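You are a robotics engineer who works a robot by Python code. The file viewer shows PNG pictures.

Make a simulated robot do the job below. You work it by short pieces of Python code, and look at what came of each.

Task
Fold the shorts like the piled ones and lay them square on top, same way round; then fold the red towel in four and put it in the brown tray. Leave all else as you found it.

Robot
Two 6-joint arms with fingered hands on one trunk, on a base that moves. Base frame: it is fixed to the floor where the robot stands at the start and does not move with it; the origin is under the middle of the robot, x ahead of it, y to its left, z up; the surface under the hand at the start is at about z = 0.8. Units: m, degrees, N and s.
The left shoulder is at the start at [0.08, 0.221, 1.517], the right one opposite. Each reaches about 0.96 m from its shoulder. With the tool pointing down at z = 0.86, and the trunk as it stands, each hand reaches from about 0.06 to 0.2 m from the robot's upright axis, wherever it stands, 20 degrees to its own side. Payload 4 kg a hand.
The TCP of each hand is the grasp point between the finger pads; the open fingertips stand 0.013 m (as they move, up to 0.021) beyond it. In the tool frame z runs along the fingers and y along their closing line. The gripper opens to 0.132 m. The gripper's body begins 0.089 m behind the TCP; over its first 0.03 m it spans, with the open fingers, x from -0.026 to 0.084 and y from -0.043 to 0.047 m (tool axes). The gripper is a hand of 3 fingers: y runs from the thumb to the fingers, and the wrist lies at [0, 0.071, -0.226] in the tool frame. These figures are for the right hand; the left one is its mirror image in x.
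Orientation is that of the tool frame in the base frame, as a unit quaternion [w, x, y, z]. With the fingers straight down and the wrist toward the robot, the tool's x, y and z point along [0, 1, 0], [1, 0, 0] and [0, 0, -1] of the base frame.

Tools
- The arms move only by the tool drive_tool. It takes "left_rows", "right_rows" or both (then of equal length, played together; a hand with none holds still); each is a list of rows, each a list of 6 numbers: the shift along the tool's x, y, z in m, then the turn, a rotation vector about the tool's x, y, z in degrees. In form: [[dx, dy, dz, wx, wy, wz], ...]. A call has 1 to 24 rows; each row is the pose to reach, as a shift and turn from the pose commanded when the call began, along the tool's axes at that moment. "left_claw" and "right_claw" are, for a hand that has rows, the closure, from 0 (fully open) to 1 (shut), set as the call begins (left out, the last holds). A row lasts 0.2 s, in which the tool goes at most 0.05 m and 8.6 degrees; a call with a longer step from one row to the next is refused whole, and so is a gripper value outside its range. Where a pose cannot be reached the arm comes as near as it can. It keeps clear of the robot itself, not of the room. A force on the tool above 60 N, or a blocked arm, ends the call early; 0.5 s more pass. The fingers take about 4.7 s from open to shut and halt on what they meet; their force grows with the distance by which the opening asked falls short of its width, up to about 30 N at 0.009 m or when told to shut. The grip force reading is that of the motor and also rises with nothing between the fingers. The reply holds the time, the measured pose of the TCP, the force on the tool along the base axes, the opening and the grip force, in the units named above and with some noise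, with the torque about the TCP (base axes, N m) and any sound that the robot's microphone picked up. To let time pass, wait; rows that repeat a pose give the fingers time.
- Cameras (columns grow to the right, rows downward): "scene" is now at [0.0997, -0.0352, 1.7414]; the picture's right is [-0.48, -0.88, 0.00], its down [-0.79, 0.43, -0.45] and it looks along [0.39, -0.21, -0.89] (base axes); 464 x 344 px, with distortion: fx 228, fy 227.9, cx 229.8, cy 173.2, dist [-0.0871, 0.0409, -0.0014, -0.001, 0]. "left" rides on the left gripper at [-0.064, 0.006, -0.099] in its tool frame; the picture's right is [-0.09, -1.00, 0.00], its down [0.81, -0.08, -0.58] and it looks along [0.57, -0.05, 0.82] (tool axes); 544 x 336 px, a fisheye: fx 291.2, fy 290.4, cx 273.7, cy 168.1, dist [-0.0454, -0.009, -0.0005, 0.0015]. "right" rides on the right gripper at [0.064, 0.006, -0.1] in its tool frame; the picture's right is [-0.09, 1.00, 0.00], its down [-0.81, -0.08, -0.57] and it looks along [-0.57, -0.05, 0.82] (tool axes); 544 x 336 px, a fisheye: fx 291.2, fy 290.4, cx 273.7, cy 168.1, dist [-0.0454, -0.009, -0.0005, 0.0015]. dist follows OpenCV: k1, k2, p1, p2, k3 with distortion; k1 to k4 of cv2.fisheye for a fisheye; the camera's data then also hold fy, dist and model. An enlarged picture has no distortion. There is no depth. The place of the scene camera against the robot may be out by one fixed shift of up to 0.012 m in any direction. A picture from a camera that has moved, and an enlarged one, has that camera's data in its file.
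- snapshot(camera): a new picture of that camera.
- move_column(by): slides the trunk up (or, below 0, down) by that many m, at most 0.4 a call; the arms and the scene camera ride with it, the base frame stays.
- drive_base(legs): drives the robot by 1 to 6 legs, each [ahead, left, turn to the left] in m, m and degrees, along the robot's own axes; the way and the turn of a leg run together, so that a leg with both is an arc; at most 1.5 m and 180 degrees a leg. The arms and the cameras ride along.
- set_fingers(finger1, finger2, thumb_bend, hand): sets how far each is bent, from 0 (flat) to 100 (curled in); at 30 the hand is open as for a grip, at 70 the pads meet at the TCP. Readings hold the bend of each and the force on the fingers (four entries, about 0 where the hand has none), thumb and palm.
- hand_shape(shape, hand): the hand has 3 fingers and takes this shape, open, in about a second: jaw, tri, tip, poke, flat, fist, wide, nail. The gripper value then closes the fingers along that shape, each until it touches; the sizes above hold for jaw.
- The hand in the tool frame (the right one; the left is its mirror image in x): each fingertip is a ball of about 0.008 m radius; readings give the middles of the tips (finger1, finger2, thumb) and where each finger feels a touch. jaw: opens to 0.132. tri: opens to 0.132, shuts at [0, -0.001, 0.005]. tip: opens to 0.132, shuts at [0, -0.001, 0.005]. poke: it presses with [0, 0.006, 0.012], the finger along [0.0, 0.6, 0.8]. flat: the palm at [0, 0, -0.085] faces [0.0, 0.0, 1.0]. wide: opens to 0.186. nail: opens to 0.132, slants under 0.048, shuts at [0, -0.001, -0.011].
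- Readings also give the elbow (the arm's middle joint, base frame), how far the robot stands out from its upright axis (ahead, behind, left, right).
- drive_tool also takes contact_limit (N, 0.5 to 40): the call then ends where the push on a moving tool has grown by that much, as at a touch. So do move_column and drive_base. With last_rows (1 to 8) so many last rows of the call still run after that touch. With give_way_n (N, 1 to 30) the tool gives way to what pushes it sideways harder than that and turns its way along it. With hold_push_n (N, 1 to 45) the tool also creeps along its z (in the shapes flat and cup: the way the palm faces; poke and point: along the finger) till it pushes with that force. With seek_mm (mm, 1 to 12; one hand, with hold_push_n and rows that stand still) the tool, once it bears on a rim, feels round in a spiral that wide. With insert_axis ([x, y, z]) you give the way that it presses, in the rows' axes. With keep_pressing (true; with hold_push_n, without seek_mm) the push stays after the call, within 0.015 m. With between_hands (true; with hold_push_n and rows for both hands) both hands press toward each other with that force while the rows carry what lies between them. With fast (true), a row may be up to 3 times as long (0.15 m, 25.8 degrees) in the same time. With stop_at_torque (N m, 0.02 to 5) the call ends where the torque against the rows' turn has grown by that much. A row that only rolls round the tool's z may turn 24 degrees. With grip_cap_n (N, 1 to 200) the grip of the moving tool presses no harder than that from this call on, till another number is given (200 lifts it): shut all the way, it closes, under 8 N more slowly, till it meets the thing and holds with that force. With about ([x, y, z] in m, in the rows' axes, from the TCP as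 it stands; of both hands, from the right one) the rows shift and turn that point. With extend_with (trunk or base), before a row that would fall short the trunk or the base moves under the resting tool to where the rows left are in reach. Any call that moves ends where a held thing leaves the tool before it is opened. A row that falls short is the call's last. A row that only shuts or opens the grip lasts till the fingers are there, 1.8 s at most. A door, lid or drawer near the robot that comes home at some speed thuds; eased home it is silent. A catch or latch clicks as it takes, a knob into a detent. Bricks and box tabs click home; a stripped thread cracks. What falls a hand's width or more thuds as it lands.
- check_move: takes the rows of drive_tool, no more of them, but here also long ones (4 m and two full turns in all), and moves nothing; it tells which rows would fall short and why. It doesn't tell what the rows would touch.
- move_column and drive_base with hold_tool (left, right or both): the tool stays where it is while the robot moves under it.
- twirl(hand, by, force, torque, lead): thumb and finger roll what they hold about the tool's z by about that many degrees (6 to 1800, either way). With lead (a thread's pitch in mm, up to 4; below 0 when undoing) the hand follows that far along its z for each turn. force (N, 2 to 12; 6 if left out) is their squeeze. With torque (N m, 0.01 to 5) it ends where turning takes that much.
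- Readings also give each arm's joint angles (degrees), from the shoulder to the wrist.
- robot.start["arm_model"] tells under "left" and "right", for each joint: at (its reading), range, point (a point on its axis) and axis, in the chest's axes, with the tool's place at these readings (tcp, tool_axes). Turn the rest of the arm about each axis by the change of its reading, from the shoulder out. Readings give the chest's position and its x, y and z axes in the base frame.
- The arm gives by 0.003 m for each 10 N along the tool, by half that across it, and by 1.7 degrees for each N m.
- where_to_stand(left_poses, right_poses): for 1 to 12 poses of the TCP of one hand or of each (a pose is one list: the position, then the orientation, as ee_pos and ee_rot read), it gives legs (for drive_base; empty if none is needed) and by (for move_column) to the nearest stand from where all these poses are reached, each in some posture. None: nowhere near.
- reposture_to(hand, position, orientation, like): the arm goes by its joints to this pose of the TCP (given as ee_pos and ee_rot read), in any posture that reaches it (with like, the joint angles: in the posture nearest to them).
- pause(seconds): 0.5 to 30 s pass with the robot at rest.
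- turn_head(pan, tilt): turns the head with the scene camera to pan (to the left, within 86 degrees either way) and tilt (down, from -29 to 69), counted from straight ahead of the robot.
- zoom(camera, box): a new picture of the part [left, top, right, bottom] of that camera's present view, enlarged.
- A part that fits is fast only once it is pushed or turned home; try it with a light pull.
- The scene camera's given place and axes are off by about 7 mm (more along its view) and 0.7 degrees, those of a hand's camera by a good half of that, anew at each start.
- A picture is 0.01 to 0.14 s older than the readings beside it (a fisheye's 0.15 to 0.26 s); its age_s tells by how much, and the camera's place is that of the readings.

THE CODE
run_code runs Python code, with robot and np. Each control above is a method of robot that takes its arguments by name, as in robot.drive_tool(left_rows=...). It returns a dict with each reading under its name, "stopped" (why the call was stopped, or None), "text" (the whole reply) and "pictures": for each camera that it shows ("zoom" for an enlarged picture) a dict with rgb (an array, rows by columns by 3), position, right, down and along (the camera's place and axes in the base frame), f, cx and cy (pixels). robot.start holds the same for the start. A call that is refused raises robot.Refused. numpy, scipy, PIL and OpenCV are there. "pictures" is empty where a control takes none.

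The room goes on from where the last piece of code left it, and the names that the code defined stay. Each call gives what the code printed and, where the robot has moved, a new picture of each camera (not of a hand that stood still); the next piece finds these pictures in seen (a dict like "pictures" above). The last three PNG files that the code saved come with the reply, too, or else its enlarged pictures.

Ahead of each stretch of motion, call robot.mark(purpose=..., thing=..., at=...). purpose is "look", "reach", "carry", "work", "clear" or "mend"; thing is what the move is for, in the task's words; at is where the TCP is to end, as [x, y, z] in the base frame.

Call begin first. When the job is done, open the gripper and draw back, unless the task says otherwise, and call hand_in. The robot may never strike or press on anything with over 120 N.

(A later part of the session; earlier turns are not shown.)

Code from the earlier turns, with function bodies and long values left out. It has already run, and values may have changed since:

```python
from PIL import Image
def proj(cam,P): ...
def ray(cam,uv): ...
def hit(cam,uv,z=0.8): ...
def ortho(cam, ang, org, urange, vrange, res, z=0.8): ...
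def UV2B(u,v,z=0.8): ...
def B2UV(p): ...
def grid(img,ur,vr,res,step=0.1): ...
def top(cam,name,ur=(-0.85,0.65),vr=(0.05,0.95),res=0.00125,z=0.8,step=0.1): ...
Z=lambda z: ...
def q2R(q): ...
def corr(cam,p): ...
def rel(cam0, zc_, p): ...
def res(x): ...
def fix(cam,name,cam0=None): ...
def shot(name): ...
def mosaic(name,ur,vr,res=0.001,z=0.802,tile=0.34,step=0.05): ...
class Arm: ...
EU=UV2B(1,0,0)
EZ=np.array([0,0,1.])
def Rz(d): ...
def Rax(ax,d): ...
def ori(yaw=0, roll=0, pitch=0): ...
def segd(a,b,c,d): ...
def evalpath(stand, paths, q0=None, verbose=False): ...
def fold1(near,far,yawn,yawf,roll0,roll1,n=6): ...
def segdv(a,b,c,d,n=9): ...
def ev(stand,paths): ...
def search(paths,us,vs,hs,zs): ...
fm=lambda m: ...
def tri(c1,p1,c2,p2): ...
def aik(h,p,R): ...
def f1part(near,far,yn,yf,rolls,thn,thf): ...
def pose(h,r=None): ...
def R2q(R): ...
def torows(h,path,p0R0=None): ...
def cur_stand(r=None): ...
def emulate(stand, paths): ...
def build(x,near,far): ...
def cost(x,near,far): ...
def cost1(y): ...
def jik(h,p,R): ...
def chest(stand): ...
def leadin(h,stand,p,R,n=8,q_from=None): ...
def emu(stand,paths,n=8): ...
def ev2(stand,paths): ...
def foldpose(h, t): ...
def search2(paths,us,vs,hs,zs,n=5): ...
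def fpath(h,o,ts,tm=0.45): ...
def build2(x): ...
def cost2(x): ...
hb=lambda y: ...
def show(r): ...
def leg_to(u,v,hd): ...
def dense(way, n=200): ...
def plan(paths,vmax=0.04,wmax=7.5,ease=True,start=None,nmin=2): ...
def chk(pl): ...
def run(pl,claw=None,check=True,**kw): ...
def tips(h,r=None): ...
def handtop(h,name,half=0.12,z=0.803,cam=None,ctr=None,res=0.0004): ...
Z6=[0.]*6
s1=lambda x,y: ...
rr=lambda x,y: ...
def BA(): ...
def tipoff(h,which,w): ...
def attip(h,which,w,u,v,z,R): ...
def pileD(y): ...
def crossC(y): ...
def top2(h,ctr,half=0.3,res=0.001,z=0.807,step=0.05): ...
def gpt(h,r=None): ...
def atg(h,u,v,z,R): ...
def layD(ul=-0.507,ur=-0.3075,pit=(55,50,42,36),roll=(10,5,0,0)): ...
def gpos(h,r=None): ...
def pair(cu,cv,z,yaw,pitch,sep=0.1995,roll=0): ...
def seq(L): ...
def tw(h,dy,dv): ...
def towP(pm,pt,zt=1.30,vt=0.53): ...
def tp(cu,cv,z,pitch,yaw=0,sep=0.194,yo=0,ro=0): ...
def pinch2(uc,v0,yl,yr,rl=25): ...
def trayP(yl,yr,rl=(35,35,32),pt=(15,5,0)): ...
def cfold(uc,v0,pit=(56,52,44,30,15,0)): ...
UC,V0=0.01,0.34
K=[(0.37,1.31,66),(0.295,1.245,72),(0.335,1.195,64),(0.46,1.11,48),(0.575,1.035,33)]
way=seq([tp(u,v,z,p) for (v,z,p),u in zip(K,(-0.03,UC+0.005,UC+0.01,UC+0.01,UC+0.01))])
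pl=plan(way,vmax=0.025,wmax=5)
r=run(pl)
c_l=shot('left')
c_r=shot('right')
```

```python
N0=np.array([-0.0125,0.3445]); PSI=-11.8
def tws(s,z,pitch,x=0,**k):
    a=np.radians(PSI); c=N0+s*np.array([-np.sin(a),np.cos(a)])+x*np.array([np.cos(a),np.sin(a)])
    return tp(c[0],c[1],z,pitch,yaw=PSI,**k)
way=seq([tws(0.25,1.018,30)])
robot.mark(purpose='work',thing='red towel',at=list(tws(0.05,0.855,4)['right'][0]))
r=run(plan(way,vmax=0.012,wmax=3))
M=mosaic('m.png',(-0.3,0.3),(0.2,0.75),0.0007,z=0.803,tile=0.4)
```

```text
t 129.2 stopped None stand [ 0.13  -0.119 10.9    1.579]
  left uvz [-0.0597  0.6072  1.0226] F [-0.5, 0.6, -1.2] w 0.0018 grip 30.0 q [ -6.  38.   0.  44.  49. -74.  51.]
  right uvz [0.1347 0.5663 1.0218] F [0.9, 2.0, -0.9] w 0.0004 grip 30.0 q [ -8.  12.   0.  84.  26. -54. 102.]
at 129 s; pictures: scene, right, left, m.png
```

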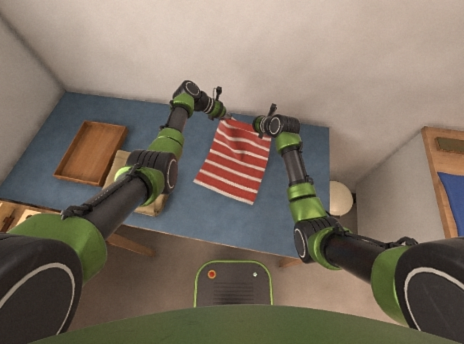

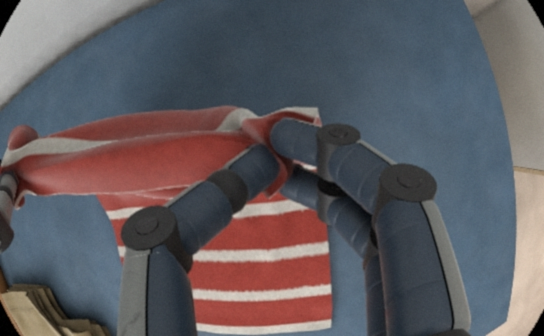

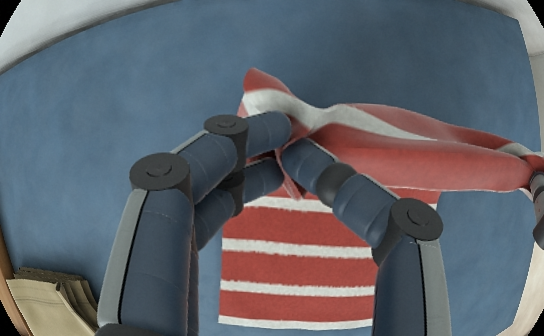

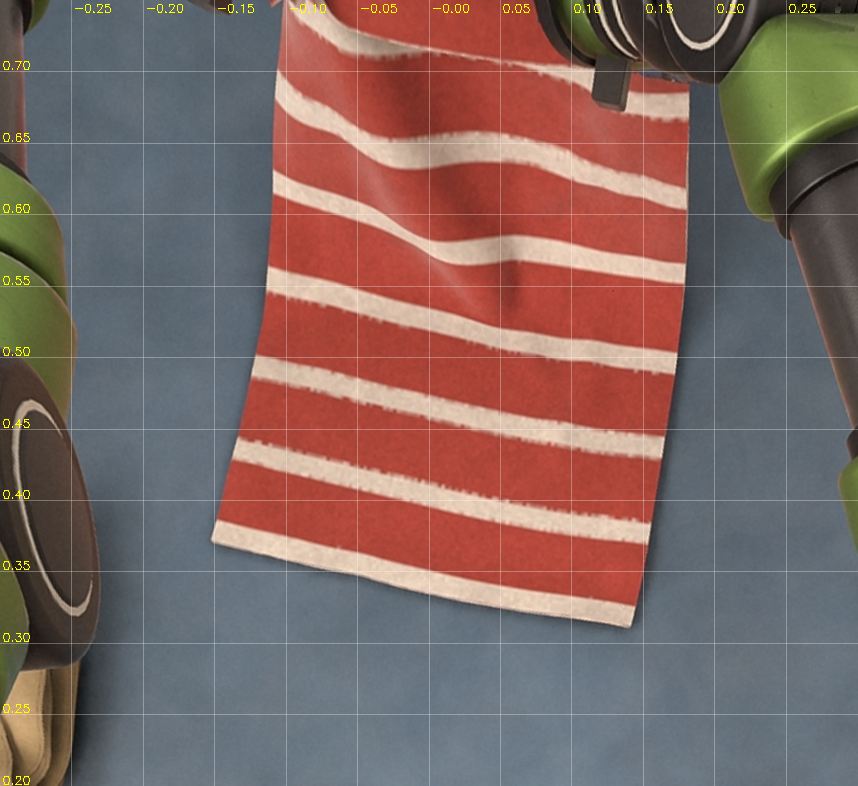

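```python
way=seq([tws(0.21,0.99,24),tws(0.13,0.922,12),tws(0.045,0.848,2)])
r=run(plan(way,vmax=0.018,wmax=4))
M=mosaic('m.png',(-0.3,0.3),(0.2,0.75),0.0007,z=0.806,tile=0.4)
```

```text
t 133.2 stopped None stand [ 0.13  -0.119 10.9    1.579]
  left uvz [-0.1013  0.4091  0.8514] F [0.2, -0.4, -0.2] w 0.0018 grip 30.1 q [ -3.  29.   0.  33.  38. -80.  56.]
  right uvz [0.0934 0.3674 0.8538] F [1.1, 0.7, -0.6] w 0.0004 grip 29.9 q [-16.   4.   0.  71.  38. -52. 110.]
at 133 s; pictures: scene, right, left, m.png
```

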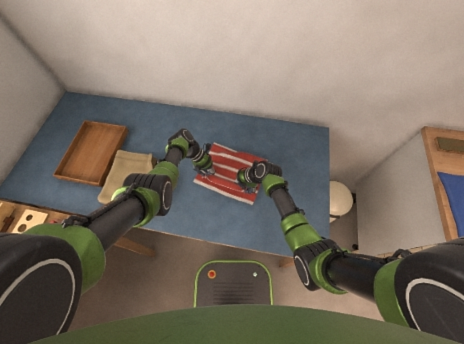

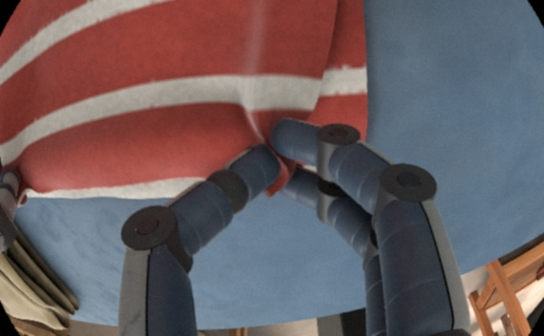

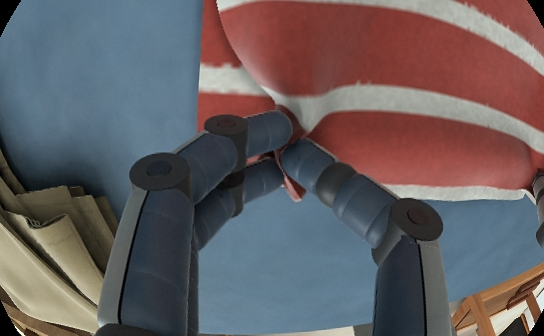

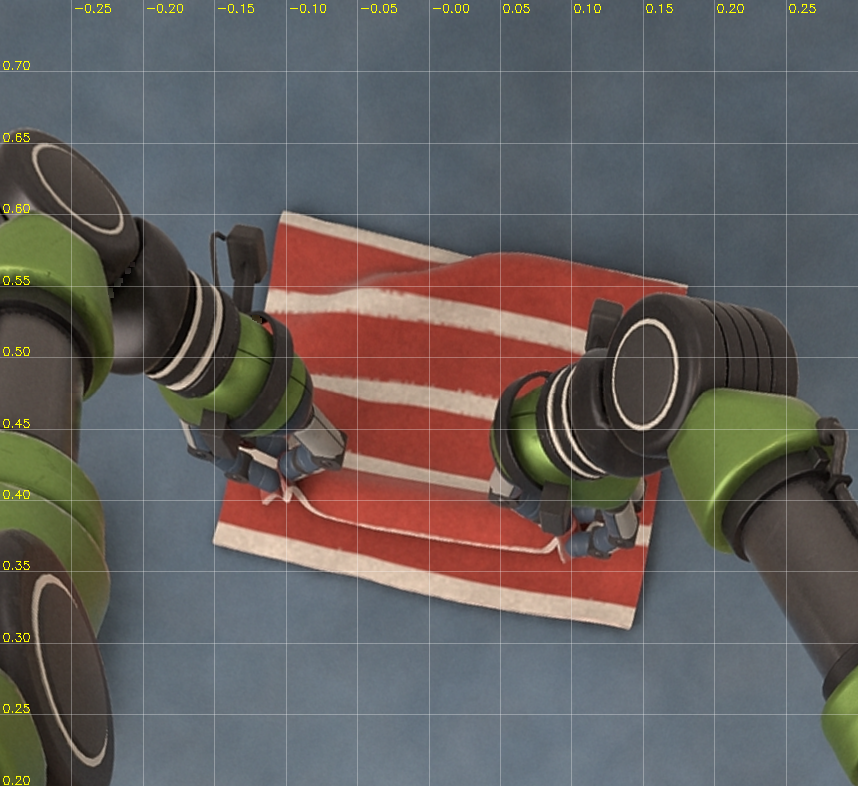

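```python
way=seq([tws(0.026,0.829,0,sep=0.192),tws(0.019,0.819,0,sep=0.192)])
robot.mark(purpose='work',thing='red towel',at=list(way['right'][-1][0]))
r=run(plan(way,vmax=0.012,wmax=4))
r=show(robot.drive_tool(left_rows=[Z6]*3,right_rows=[Z6]*3,hold_push_n=3))
robot.mark(purpose='clear',thing='red towel',at=list(pose('right')[0]+pose('right')[1][:,1]*0.02))
ss=np.r_[np.linspace(0,1,9)[1:],1,1]
r=show(robot.drive_tool(left_rows=[[0,0.021*s,0,0,0,0] for s in ss],right_rows=[[0,0.021*s,0,0,0,0] for s in ss],left_claw=0.66,right_claw=0.66,hold_push_n=3))
print(tips('left'),tips('right'))
M=mosaic('m.png',(-0.3,0.3),(0.2,0.75),0.0007,z=0.806,tile=0.4)
```

```text
t 134.7 stopped None stand [ 0.13  -0.119 10.9    1.579]
  left uvz [-0.1053  0.3837  0.8241] F [0.6, -0.9, 0.9] w 0.0018 grip 29.9 q [ -2.  30.   0.  25.  38. -76.  53.]
  right uvz [0.0864 0.3431 0.824 ] F [-0.2, 0.4, 1.1] w 0.0004 grip 29.7 q [-18.   4.   0.  65.  41. -49. 108.]
t 135.7 stopped None stand [ 0.13  -0.119 10.9    1.579]
  left uvz [-0.1052  0.3833  0.8233] F [0.5, -0.6, 1.7] w 0.0018 grip 29.5 q [ -2.  31.   0.  24.  38. -75.  52.]
  right uvz [0.0863 0.3428 0.8226] F [-0.2, 0.1, 1.3] w 0.0004 grip 29.8 q [-18.   4.   0.  65.  41. -48. 108.]
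t 137.6 stopped None stand [ 0.13  -0.119 10.9    1.579]
  left uvz [-0.1201  0.3858  0.8218] F [-0.1, -0.4, 0.0] w 0.0286 grip 1.7 q [ -0.  37.   0.  12.  39. -72.  47.]
  right uvz [0.1016 0.3396 0.8204] F [0.4, 0.7, -0.9] w 0.0352 grip 0.0 q [-16.   3.   0.  66.  42. -50. 106.]
[[-0.1373  0.402   0.8172]
 [-0.1418  0.3789  0.8181]
 [-0.101   0.3819  0.8189]] [[0.1226 0.3468 0.8176]
 [0.1175 0.3237 0.8173]
 [0.0784 0.3441 0.8195]]
at 138 s; pictures: scene, right, left, m.png
```

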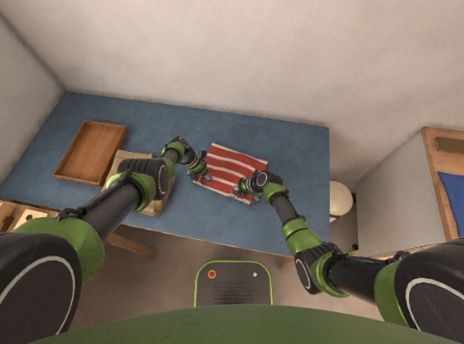

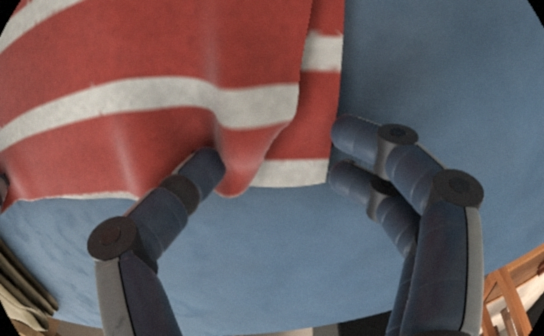

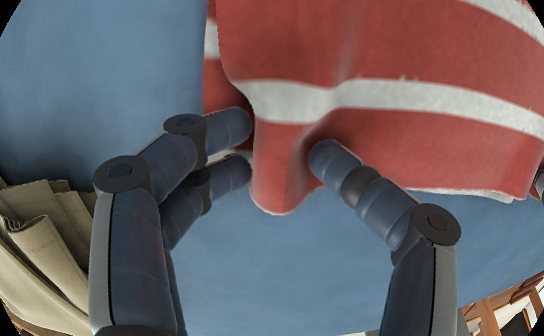

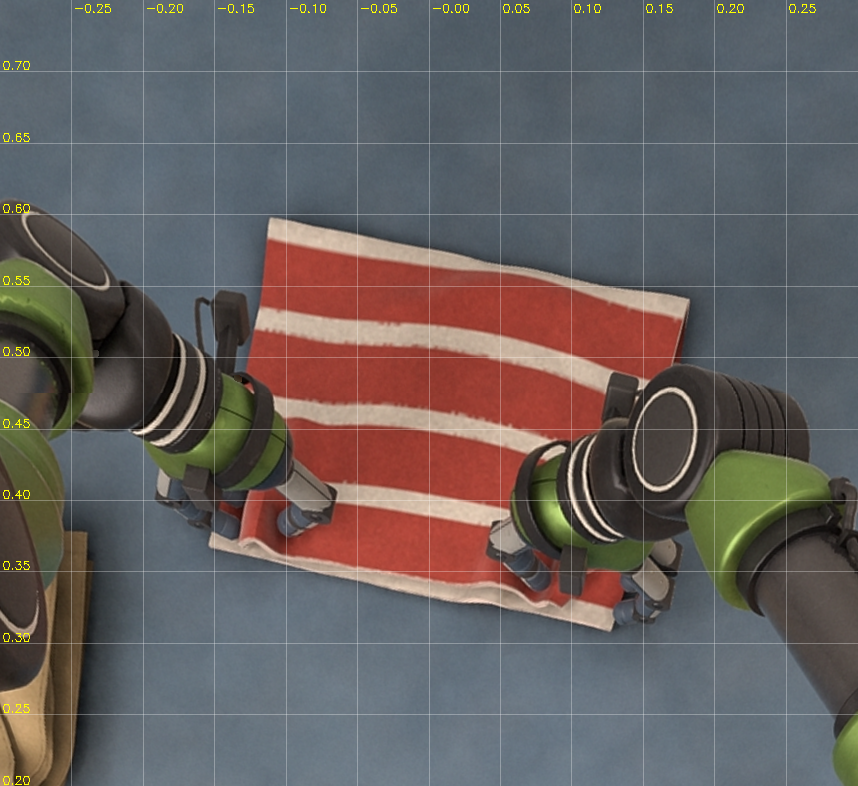

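```python
print(r['text'][:300])
c_s=shot('scene'); c_l=shot('left'); c_r=shot('right')
za_=Z(robot.zoom(camera='scene',box=[186,160,226,190])); zb_=Z(robot.zoom(camera='scene',box=[230,180,270,210]))
Image.fromarray(np.hstack([za_['rgb'],zb_['rgb']])).resize((1392,522),Image.BICUBIC).save('z.png')
z1_=Z(robot.zoom(camera='left',box=[170,50,370,230])); z2_=Z(robot.zoom(camera='right',box=[170,50,380,230]))
Image.fromarray(np.hstack([z1_['rgb'],z2_['rgb']])).save('z2.png')
```

```text
clock: 137.6
left_ee_pos: [0.3994, -0.0612, 0.8218]
left_ee_rot: [0.001, 0.326, 0.946, 0.0]
left_ft_force: [-0.1, -0.4, 0.0]
left_torque: [0.02, -0.01, -0.01]
left_width: 0.0286
left_finger_force: 1.7
left_shape: jaw
left_bend: [63.0, 63.0, 62.0]
left_finger forces: [0.0, 0.0, 0.1, 0.0, 0.0, 0.0]
le
at 138 s; pictures: z.png, z2.png
```

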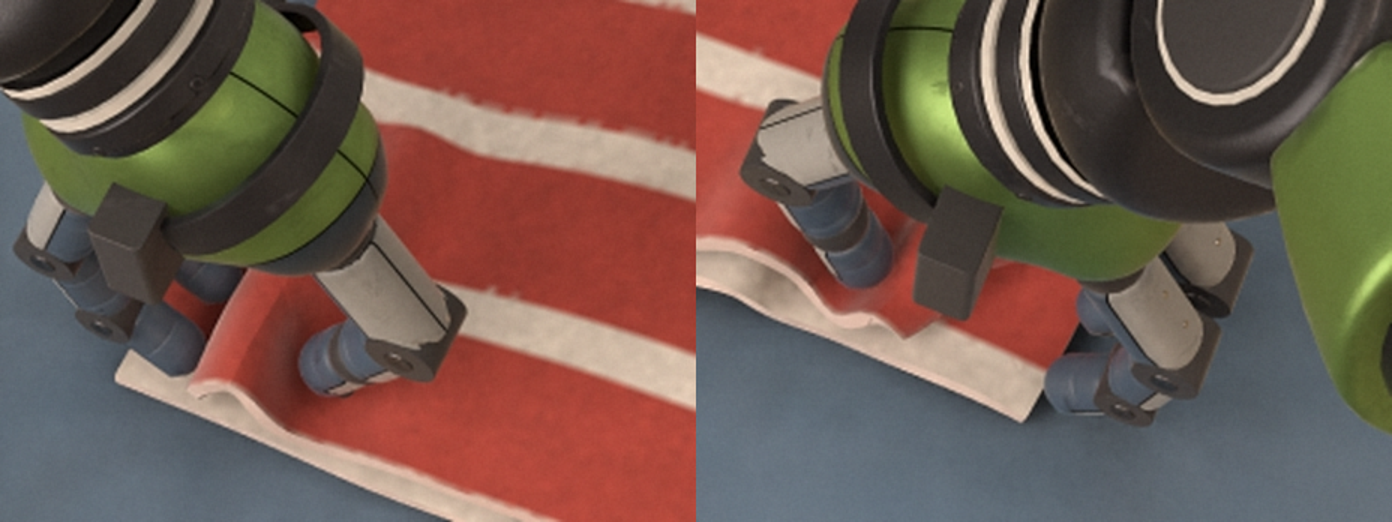

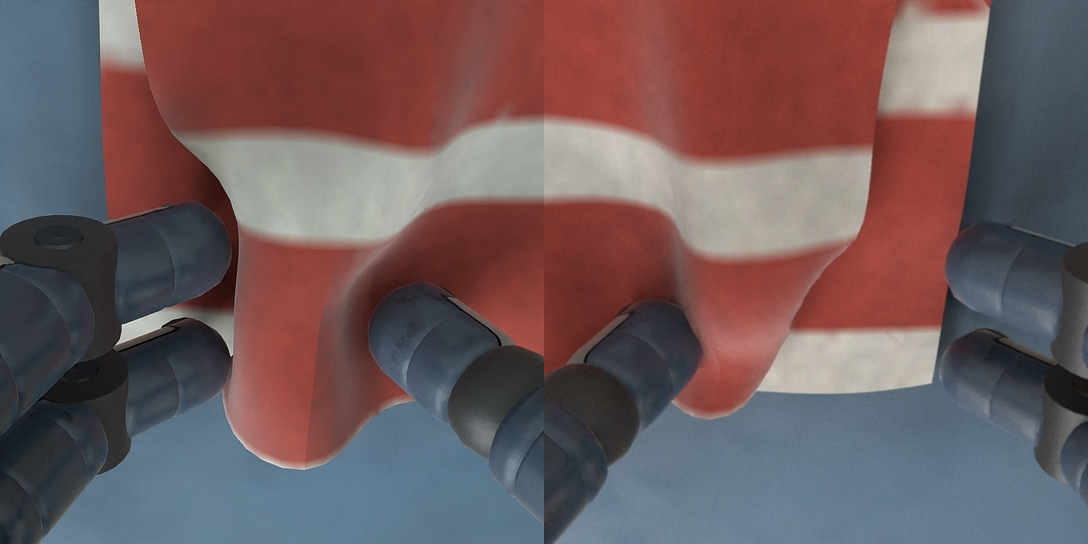

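```python
rs=robot.snapshot(camera='left'); print([k for k in rs.keys()][:8])
sa=fix(za_,'scene',c_s); sb=fix(zb_,'scene',c_s); l1=fix(z1_,'left',c_l); r1=fix(z2_,'right',c_r)
print('L apex',tri(sa,(212/1.5,383/1.5),l1,(300,468)),'R apex',tri(sb,(172/1.5,315/1.5),r1,(169,417)))
print('L foot',B2UV(hit(sa,[(195/1.5,397/1.5)],0.808)),'L low corner',B2UV(hit(sa,[(115/1.5,380/1.5)],0.803)),'R foot',B2UV(hit(sb,[(212/1.5,337/1.5)],0.808)),'R low corner',B2UV(hit(sb,[(328/1.5,422/1.5)],0.803)),B2UV(hit(r1,[(934-544,383)],0.803)))
print('L low edge',B2UV(hit(l1,[(104,215),(99,20)],0.803)))
print('L top edge at stripe',B2UV(hit(l1,[(180,135)],0.815)),'R top edge at stripe',B2UV(hit(r1,[(872-544,150),(858-544,235)],0.812)))
```

```text
['stopped', 'text', 'taken', 'pictures']
L apex (array([-0.122 ,  0.3623,  0.829 ]), np.float64(0.002003945175800548)) R apex (array([0.0776, 0.3262, 0.8205]), np.float64(0.00857627120991061))
L foot [[-0.1296  0.3656]] L low corner [[-0.1535  0.3683]] R foot [[0.0925 0.3249]] R low corner [[0.1261 0.3094]] [[0.1165 0.309 ]]
L low edge [[-0.1543  0.4037]
 [-0.1467  0.4356]]
L top edge at stripe [[-0.1354  0.4201]] R top edge at stripe [[0.1162 0.367 ]
 [0.1101 0.3529]]
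at 138 s; pictures: none, as the robot has not moved
```

```python
def TW(x,s):
    a=np.radians(PSI); return N0+s*np.array([-np.sin(a),np.cos(a)])+x*np.array([np.cos(a),np.sin(a)])
W2=0.045
RLs=Rz(PSI)@ori(90,-15,0); RRs=Rz(PSI)@ori(-90,15,0)
fl=lambda x,z:attip('left','f',W2,*TW(x,0.017),z,RLs); fr=lambda x,z:attip('right','f',W2,*TW(x,0.016),z,RRs)
robot.mark(purpose='mend',thing='red towel',at=list(fr(0.15,0.816)[0]))
r=run(plan({'left':[fl(-0.138,0.829)],'right':[fr(0.125,0.833)]},vmax=0.012,wmax=4))
r=show(robot.move_column(by=-0.125,hold_tool='both'))
print(tips('left'),tips('right'))
st={'left':[fl(-0.122,0.829),fl(-0.109,0.827),fl(-0.109,0.820),fl(-0.13,0.8175),fl(-0.150,0.8165)],
    'right':[fr(0.108,0.833),fr(0.091,0.830),fr(0.091,0.818),fr(0.12,0.816),fr(0.148,0.815)]}
print(chk(plan(st)))
```

```text
NOT RUN: left hand would fall short: row 2, 3, 4, 5 (row 2: the arm is stretched; short by 0.004 m and 5.0 degrees; the last pose is in reach with the trunk moved by -0.15 m; with extend_with the robot looks for a place from which the rows are in reach)
t 141.3 stopped None stand [ 0.13  -0.119 10.9    1.578]
  left uvz [-0.1201  0.386   0.822 ] F [0.1, 0.2, 0.2] w 0.0451 grip 0.1 q [ -0.  36.   0.  14.  38. -72.  48.]
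  right uvz [0.1018 0.3397 0.8205] F [0.6, 0.0, 0.2] w 0.0455 grip 0.0 q [-16.   3.   0.  66.  42. -50. 106.]
[[-0.1466  0.4049  0.8171]
 [-0.1518  0.3809  0.8173]
 [-0.0905  0.3798  0.8179]] [[0.1336 0.3451 0.8148]
 [0.1289 0.3217 0.8156]
 [0.0716 0.347  0.8167]]
left hand would fall short: row 2, 3, 4, 5, 6 (row 2: the arm is stretched; short by 0.006 m and 3.0 degrees; the last pose is in reach with the trunk moved by -0.15 m; with extend_with the robot looks for a place from which the rows are in reach)
at 141 s; pictures: scene, left
```

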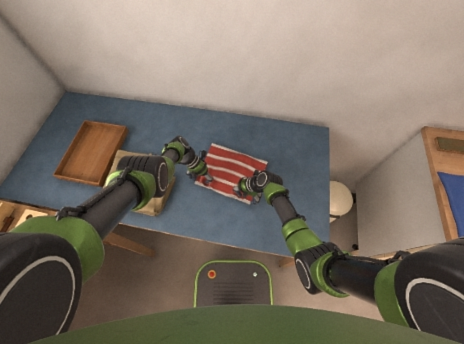

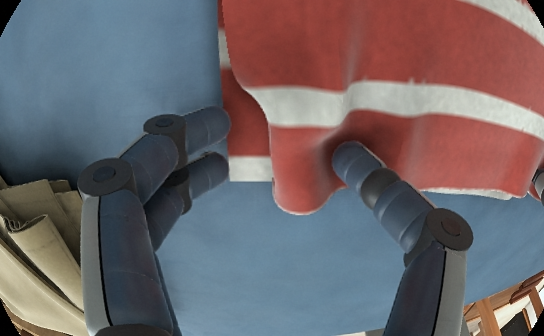

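```python
print(r['text'][-400:])
up={h:[(pose(h)[0]+EZ*0.035,pose(h)[1])] for h in('left','right')}
r=run(plan(up,vmax=0.015))
r=show(robot.move_column(by=-0.125,hold_tool='both'))
print(r['text'][-300:])
c_s=shot('scene'); c_l=shot('left'); c_r=shot('right')
a=handtop('left',None,half=0.08,res=0.0003,z=0.81); b=handtop('right',None,half=0.08,res=0.0003,z=0.81); Image.fromarray(np.hstack([a[:533,:533],b[:533,:533]])).save('h.png')
M=mosaic('m.png',(-0.25,0.25),(0.25,0.65),0.0005,z=0.806,tile=0.25)
```

```text
1, 0.0039]]
right_joint angles: [-15.7, 2.7, 0.0, 66.2, 41.7, -49.6, 106.0]
right_elbow: [-0.09, -0.3, 1.206]
trunk travel left (down, up): [-0.831, 0.009]
robot x, y, heading: [-0.1635, -0.0646, -15.1]
stands out: [0.63, 0.29, 0.29, 0.31]
chest position: [-0.1621, -0.0677, 1.5782]
chest axes: [[0.966, -0.2586, -0.0024], [0.2586, 0.966, -0.0002], [0.0024, -0.0004, 1.0]]
head pan, tilt: [0.1, 63.1]
t 142.5 stopped None stand [ 0.13  -0.119 10.9    1.578]
  left uvz [-0.1204  0.385   0.8573] F [0.2, 0.2, -0.3] w 0.0451 grip 0.0 q [ -0.  24.   0.  43.  36. -86.  59.]
  right uvz [0.1015 0.3401 0.8548] F [0.5, 0.5, -0.1] w 0.0458 grip 0.0 q [-16.   0.   0.  75.  38. -55. 112.]
t 144.8 stopped None stand [ 0.13  -0.119 10.9    1.454]
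  left uvz [-0.1198  0.3845  0.8584] F [0.5, 0.2, -0.4] w 0.0451 grip 0.0 q [  -0.   17.    0.   76.   38. -106.   74.]
  right uvz [0.1013 0.3397 0.8564] F [0.3, -0.4, -0.6] w 0.0458 grip 0.0 q [-16.  -3.   0. 100.  32. -72. 125.]
1, 1.078]
trunk travel left (down, up): [-0.706, 0.134]
robot x, y, heading: [-0.1635, -0.0646, -15.1]
stands out: [0.63, 0.29, 0.29, 0.31]
chest position: [-0.1626, -0.0677, 1.4545]
chest axes: [[0.966, -0.2586, -0.0022], [0.2586, 0.966, -0.0002], [0.0022, -0.0004, 1.0]]
head pan, tilt: [0.1, 63.1]
at 145 s; pictures: scene, right, left, h.png, m.png
```

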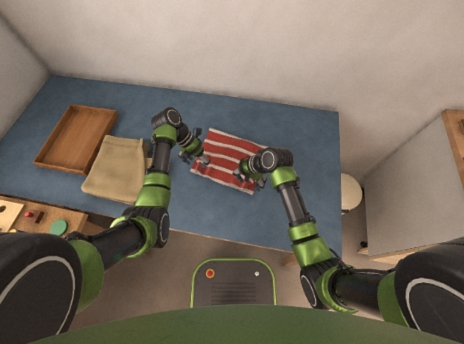

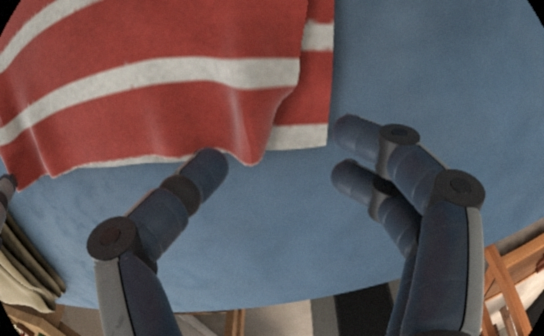

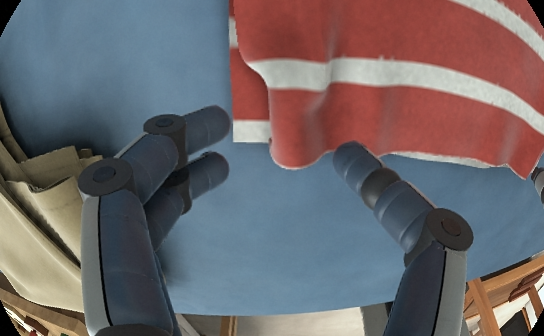

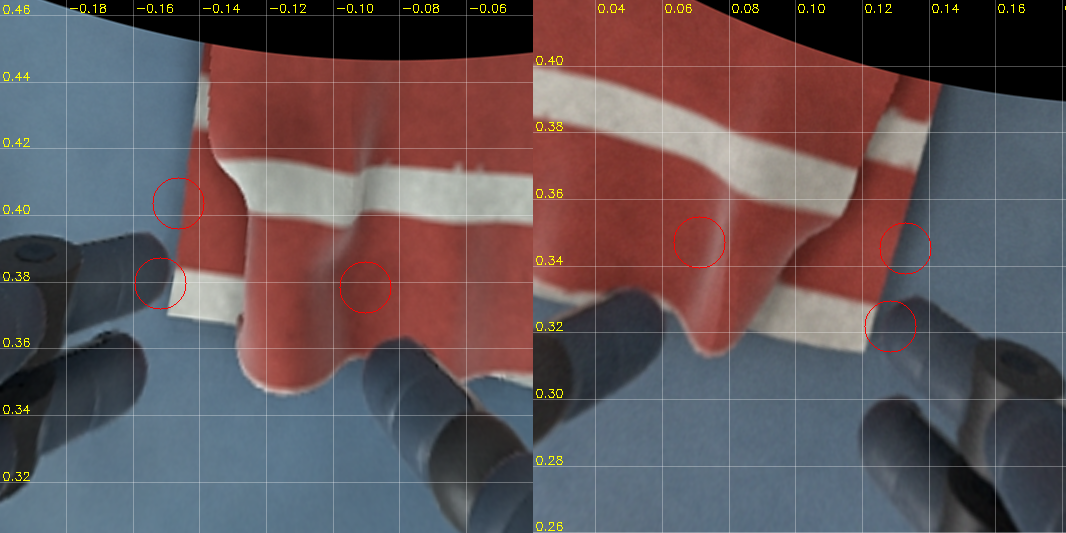

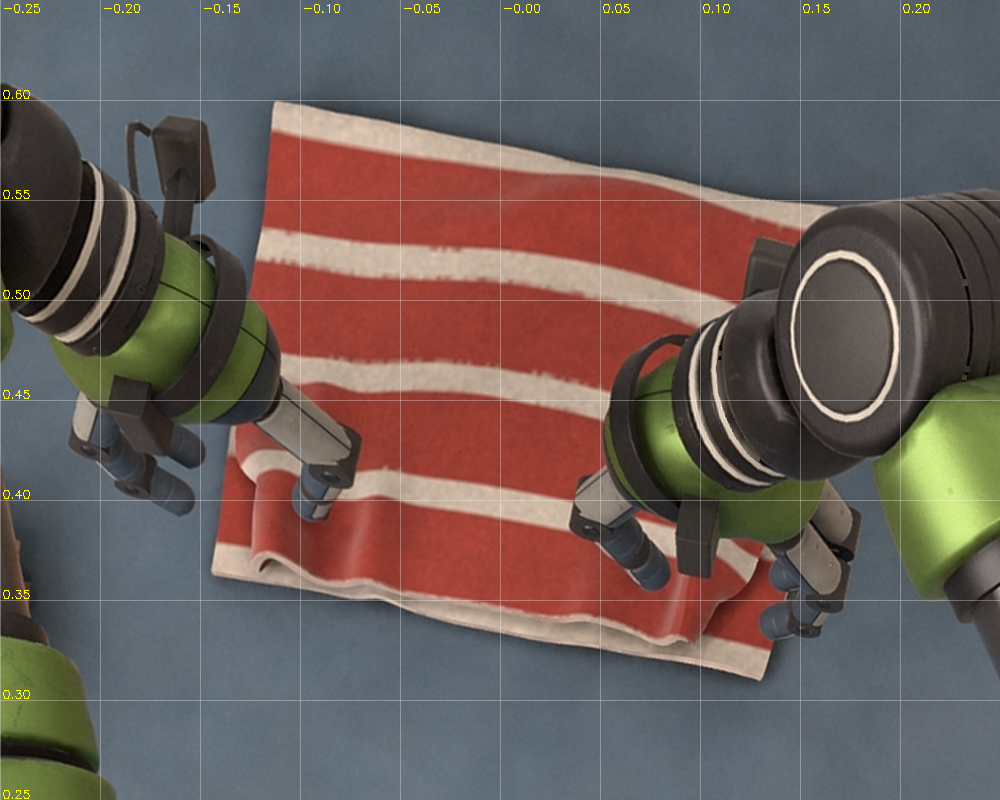

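```python
st={'left':[fl(-0.138,0.830),fl(-0.118,0.827),fl(-0.101,0.826),fl(-0.101,0.8195),fl(-0.125,0.817),fl(-0.148,0.816)],
    'right':[fr(0.122,0.836),fr(0.105,0.831),fr(0.091,0.828),fr(0.091,0.818),fr(0.12,0.816),fr(0.148,0.815)]}
robot.mark(purpose='mend',thing='red towel',at=list(st['right'][-1][0]))
r=run(plan(st,vmax=0.008,wmax=4))
print(tips('left'),tips('right'))
a=handtop('left',None,half=0.08,res=0.0003,z=0.807); b=handtop('right',None,half=0.08,res=0.0003,z=0.807); Image.fromarray(np.hstack([a[:533,:533],b[:533,:533]])).save('h.png')
M=mosaic('m.png',(-0.25,0.25),(0.25,0.65),0.0005,z=0.806,tile=0.25)
```

```text
t 149.2 stopped None stand [ 0.13  -0.119 10.9    1.455]
  left uvz [-0.126   0.3861  0.8277] F [-1.3, -0.2, 0.7] w 0.0451 grip 0.0 q [   6.   24.    0.   56.   49. -106.   64.]
  right uvz [0.1078 0.3355 0.827 ] F [1.4, 1.0, 1.6] w 0.046 grip 0.0 q [ -7.  -8.   0.  96.  52. -64. 107.]
[[-0.1505  0.4043  0.8153]
 [-0.1555  0.3803  0.8153]
 [-0.0964  0.3802  0.8316]] [[0.1386 0.3409 0.8141]
 [0.1327 0.3179 0.8146]
 [0.0778 0.3429 0.8312]]
at 149 s; pictures: scene, right, left, h.png, m.png
```

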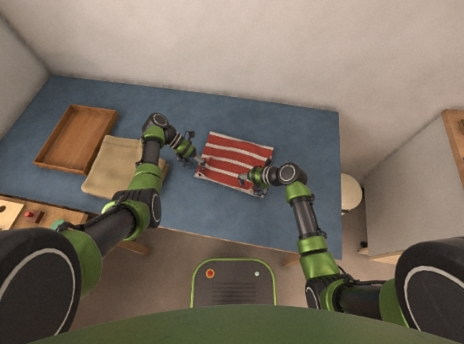

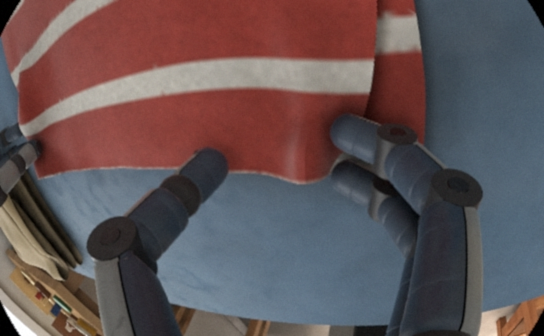

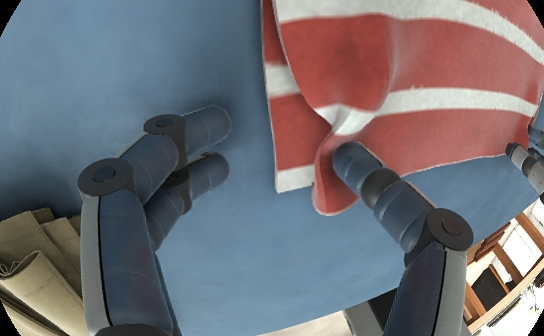

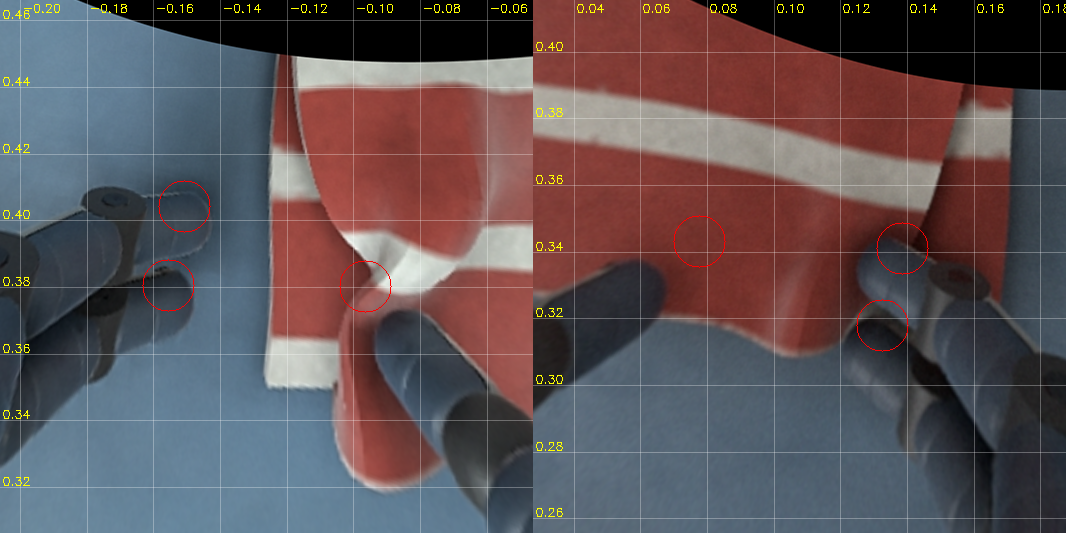

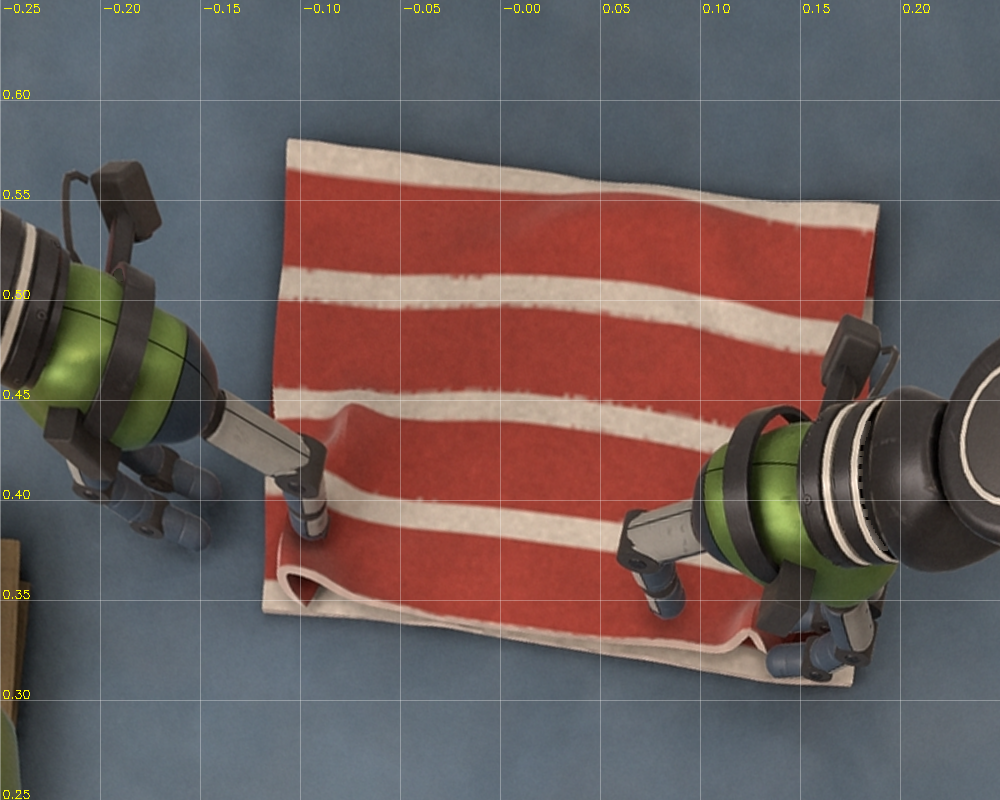

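```python
PSI=-7.0; N0=np.array([0.022,0.328])
Rlev=Rz(-9)@ori(-90,0,0)
fm_=(tips('right')[0]+tips('right')[1])/2
gr=attip('right','f',0.046,fm_[0],fm_[1],0.8155,Rlev)
gl=(pose('left')[0]+EZ*0.03-EU*0.012,pose('left')[1])
robot.mark(purpose='mend',thing='red towel',at=list(gr[0]))
r=run(plan({'left':[gl],'right':[gr]},vmax=0.01,wmax=4))
r=show(robot.drive_tool(right_rows=[Z6]*3,hold_push_n=5))
print(tips('right'))
c_l=shot('left'); c_s=shot('scene'); c_r=shot('right')
z1_=Z(robot.zoom(camera='left',box=[220,10,420,220])); z2_=Z(robot.zoom(camera='right',box=[200,30,440,220]))
Image.fromarray(np.hstack([z1_['rgb'],z2_['rgb']])).save('z2.png')
za_=Z(robot.zoom(camera='scene',box=[186,150,226,182])); zb_=Z(robot.zoom(camera='scene',box=[238,172,278,204]))
Image.fromarray(np.hstack([za_['rgb'],zb_['rgb']])).resize((1392,522),Image.BICUBIC).save('z.png')
```

```text
t 150.8 stopped None stand [ 0.13  -0.119 10.9    1.455]
  left uvz [-0.1387  0.3862  0.8577] F [-1.3, 0.3, -0.3] w 0.0451 grip 0.0 q [   7.   23.    0.   63.   50. -111.   68.]
  right uvz [0.105  0.3346 0.8205] F [1.0, 0.2, 3.0] w 0.0458 grip 0.0 q [-16.  -4.   0.  95.  34. -69. 120.]
t 151.6 stopped None stand [ 0.13  -0.119 10.9    1.455]
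  left uvz [-0.1386  0.3861  0.8577] F [-1.3, 0.1, -0.2] w 0.0451 grip 0.1 q [   7.   23.    0.   63.   50. -111.   68.]
  right uvz [0.1055 0.3346 0.8204] F [0.2, 0.2, 3.9] w 0.0444 grip 0.0 q [-16.  -4.   0.  95.  34. -69. 120.]
[[0.1379 0.3416 0.8139]
 [0.1334 0.3178 0.8157]
 [0.0739 0.3398 0.816 ]]
at 152 s; pictures: scene, right, left, z2.png, z.png
```

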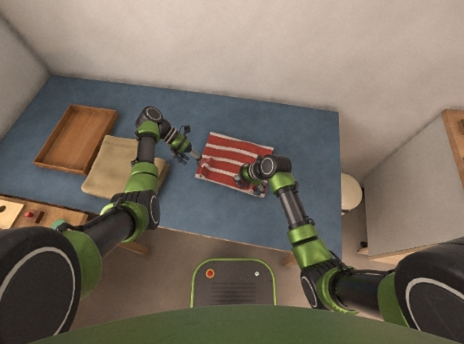

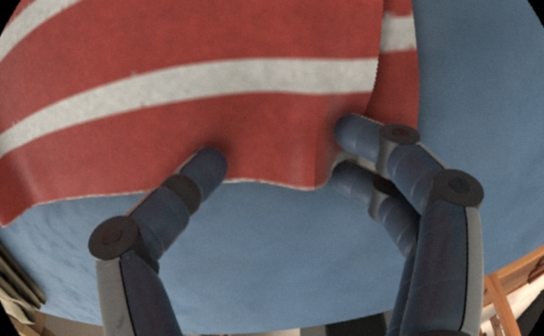

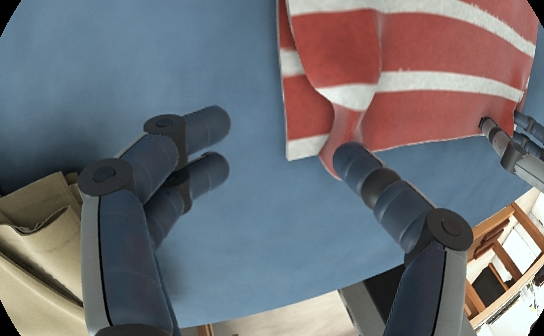

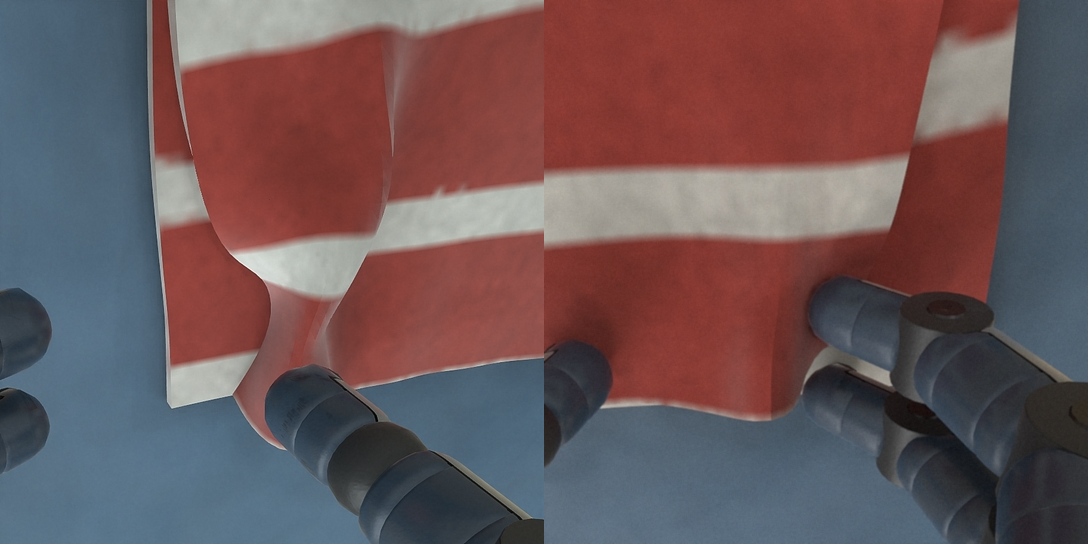

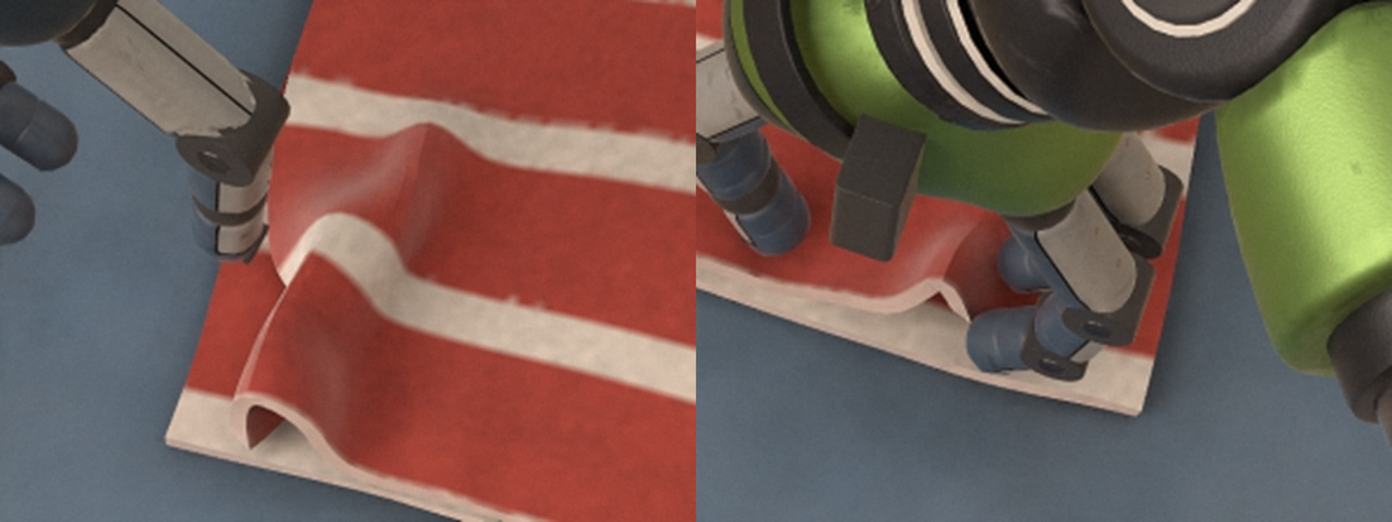

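```python
robot.mark(purpose='mend',thing='red towel',at=list(pose('right')[0]))
r=show(robot.set_fingers(finger1=44,finger2=44,hand='right'))
print(tips('right'))
Rl=Rz(-5)@ori(90,0,0)
g1=attip('left','f',0.045,-0.101,0.414,0.848,Rl); g2=attip('left','f',0.045,-0.101,0.414,0.817,Rl)
robot.mark(purpose='mend',thing='red towel',at=list(g2[0]))
r=run(plan({'left':[g1,g2]},vmax=0.012,wmax=5))
r=show(robot.drive_tool(left_rows=[Z6]*3,hold_push_n=4))
print(tips('left'))
c_l=shot('left'); c_r=shot('right')
z1_=Z(robot.zoom(camera='left',box=[170,40,400,260])); z2_=Z(robot.zoom(camera='right',box=[200,30,440,220]))
Image.fromarray(np.hstack([z1_['rgb'],z2_['rgb']])).save('z2.png')
za_=Z(robot.zoom(camera='scene',box=[186,150,226,182])); zb_=Z(robot.zoom(camera='scene',box=[238,172,278,204]))
Image.fromarray(np.hstack([za_['rgb'],zb_['rgb']])).resize((1392,522),Image.BICUBIC).save('z.png')
```

```text
t 152.5 stopped None stand [ 0.13  -0.119 10.9    1.455]
  left uvz [-0.1386  0.3861  0.8578] F [-1.3, 0.2, -0.4] w 0.0451 grip 0.1 q [   7.   23.    0.   63.   50. -111.   68.]
  right uvz [0.1054 0.3347 0.8199] F [0.3, -0.7, 3.6] w 0.068 grip 0.1 q [-15.  -4.   0.  95.  34. -69. 120.]
[[0.1576 0.3383 0.8142]
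 [0.1543 0.3142 0.8146]
 [0.0738 0.3398 0.8156]]
t 155.7 stopped None stand [ 0.13  -0.119 10.9    1.455]
  left uvz [-0.0701  0.4111  0.8212] F [0.0, -0.5, 2.6] w 0.0449 grip 0.1 q [ -6.  20.   0.  65.  39. -92.  79.]
  right uvz [0.1055 0.3346 0.8198] F [0.5, -0.3, 3.8] w 0.068 grip 0.0 q [-15.  -4.   0.  95.  34. -69. 119.]
t 156.5 stopped None stand [ 0.13  -0.119 10.9    1.455]
  left uvz [-0.07    0.411   0.8209] F [0.3, -0.4, 3.5] w 0.0442 grip 0.0 q [ -6.  20.   0.  65.  39. -92.  79.]
  right uvz [0.1055 0.3346 0.8198] F [0.6, -0.4, 3.6] w 0.068 grip 0.1 q [-15.  -4.   0.  95.  34. -69. 119.]
[[-0.0986  0.4265  0.816 ]
 [-0.1005  0.4011  0.815 ]
 [-0.0399  0.4084  0.8169]]
at 157 s; pictures: scene, right, left, z2.png, z.png
```

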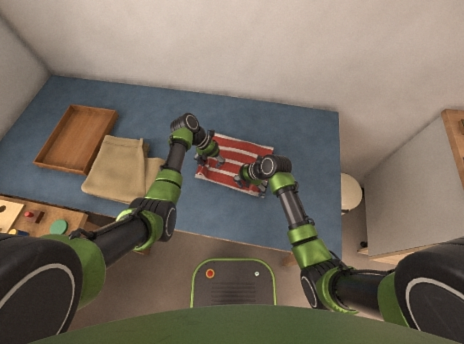

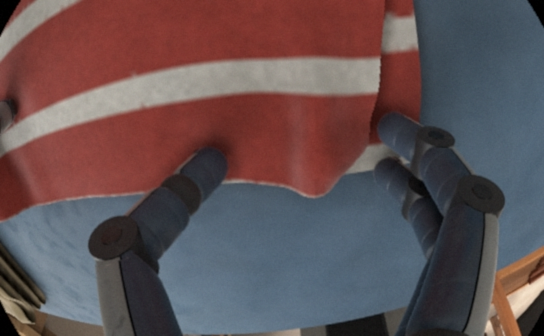

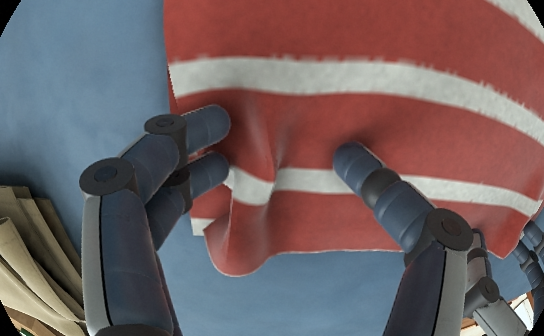

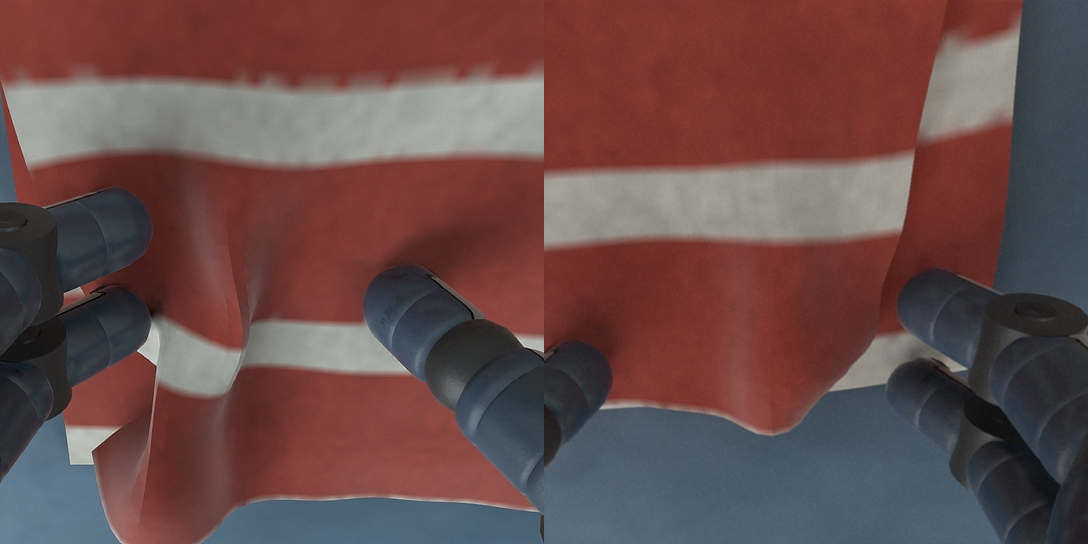

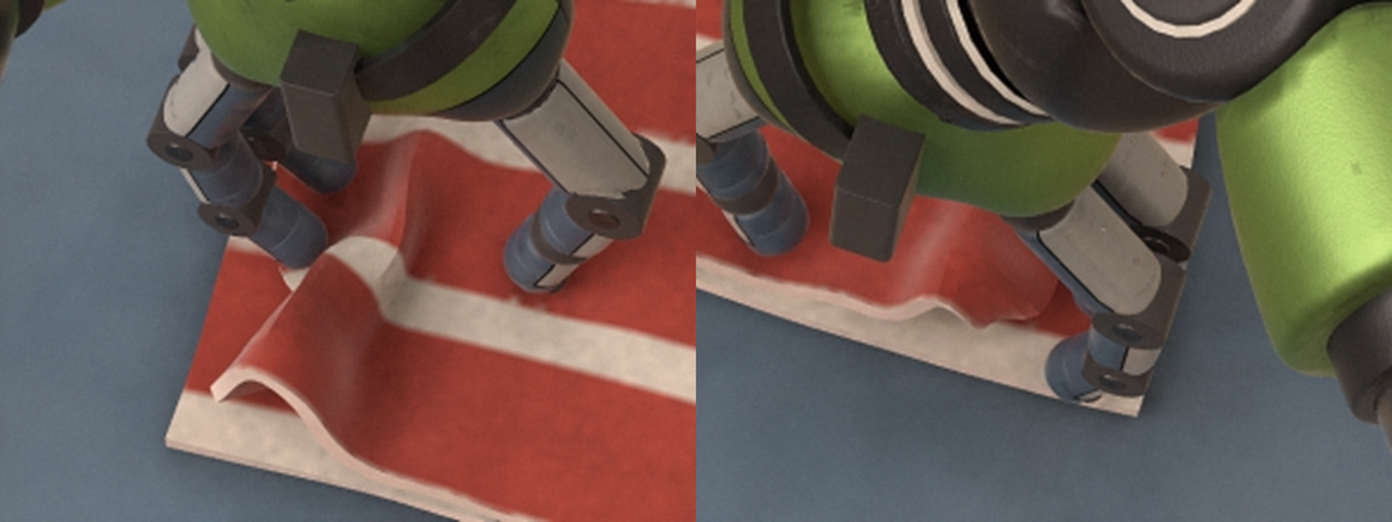

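```python
robot.mark(purpose='mend',thing='red towel',at=list(pose('left')[0]))
r=show(robot.set_fingers(finger1=44,finger2=44,hand='left'))
print(tips('left'))
a=handtop('left',None,half=0.08,res=0.0003,z=0.807,ctr=(-0.08,0.39)); b=handtop('right',None,half=0.08,res=0.0003,z=0.807); Image.fromarray(np.hstack([a[:533,:533],b[:533,:533]])).save('h.png')
M=mosaic('m.png',(-0.25,0.25),(0.25,0.65),0.0005,z=0.806,tile=0.25)
```

```text
t 157.4 stopped None stand [ 0.13  -0.119 10.9    1.455]
  left uvz [-0.0698  0.411   0.8204] F [0.1, -1.0, 2.6] w 0.0662 grip 0.0 q [ -6.  20.   0.  65.  39. -92.  79.]
  right uvz [0.1055 0.3346 0.8198] F [0.5, -0.4, 3.6] w 0.068 grip 0.1 q [-15.  -4.   0.  95.  34. -69. 119.]
[[-0.1183  0.4273  0.8149]
 [-0.1197  0.4033  0.8147]
 [-0.0397  0.4084  0.8164]]
at 157 s; pictures: scene, left, h.png, m.png
```

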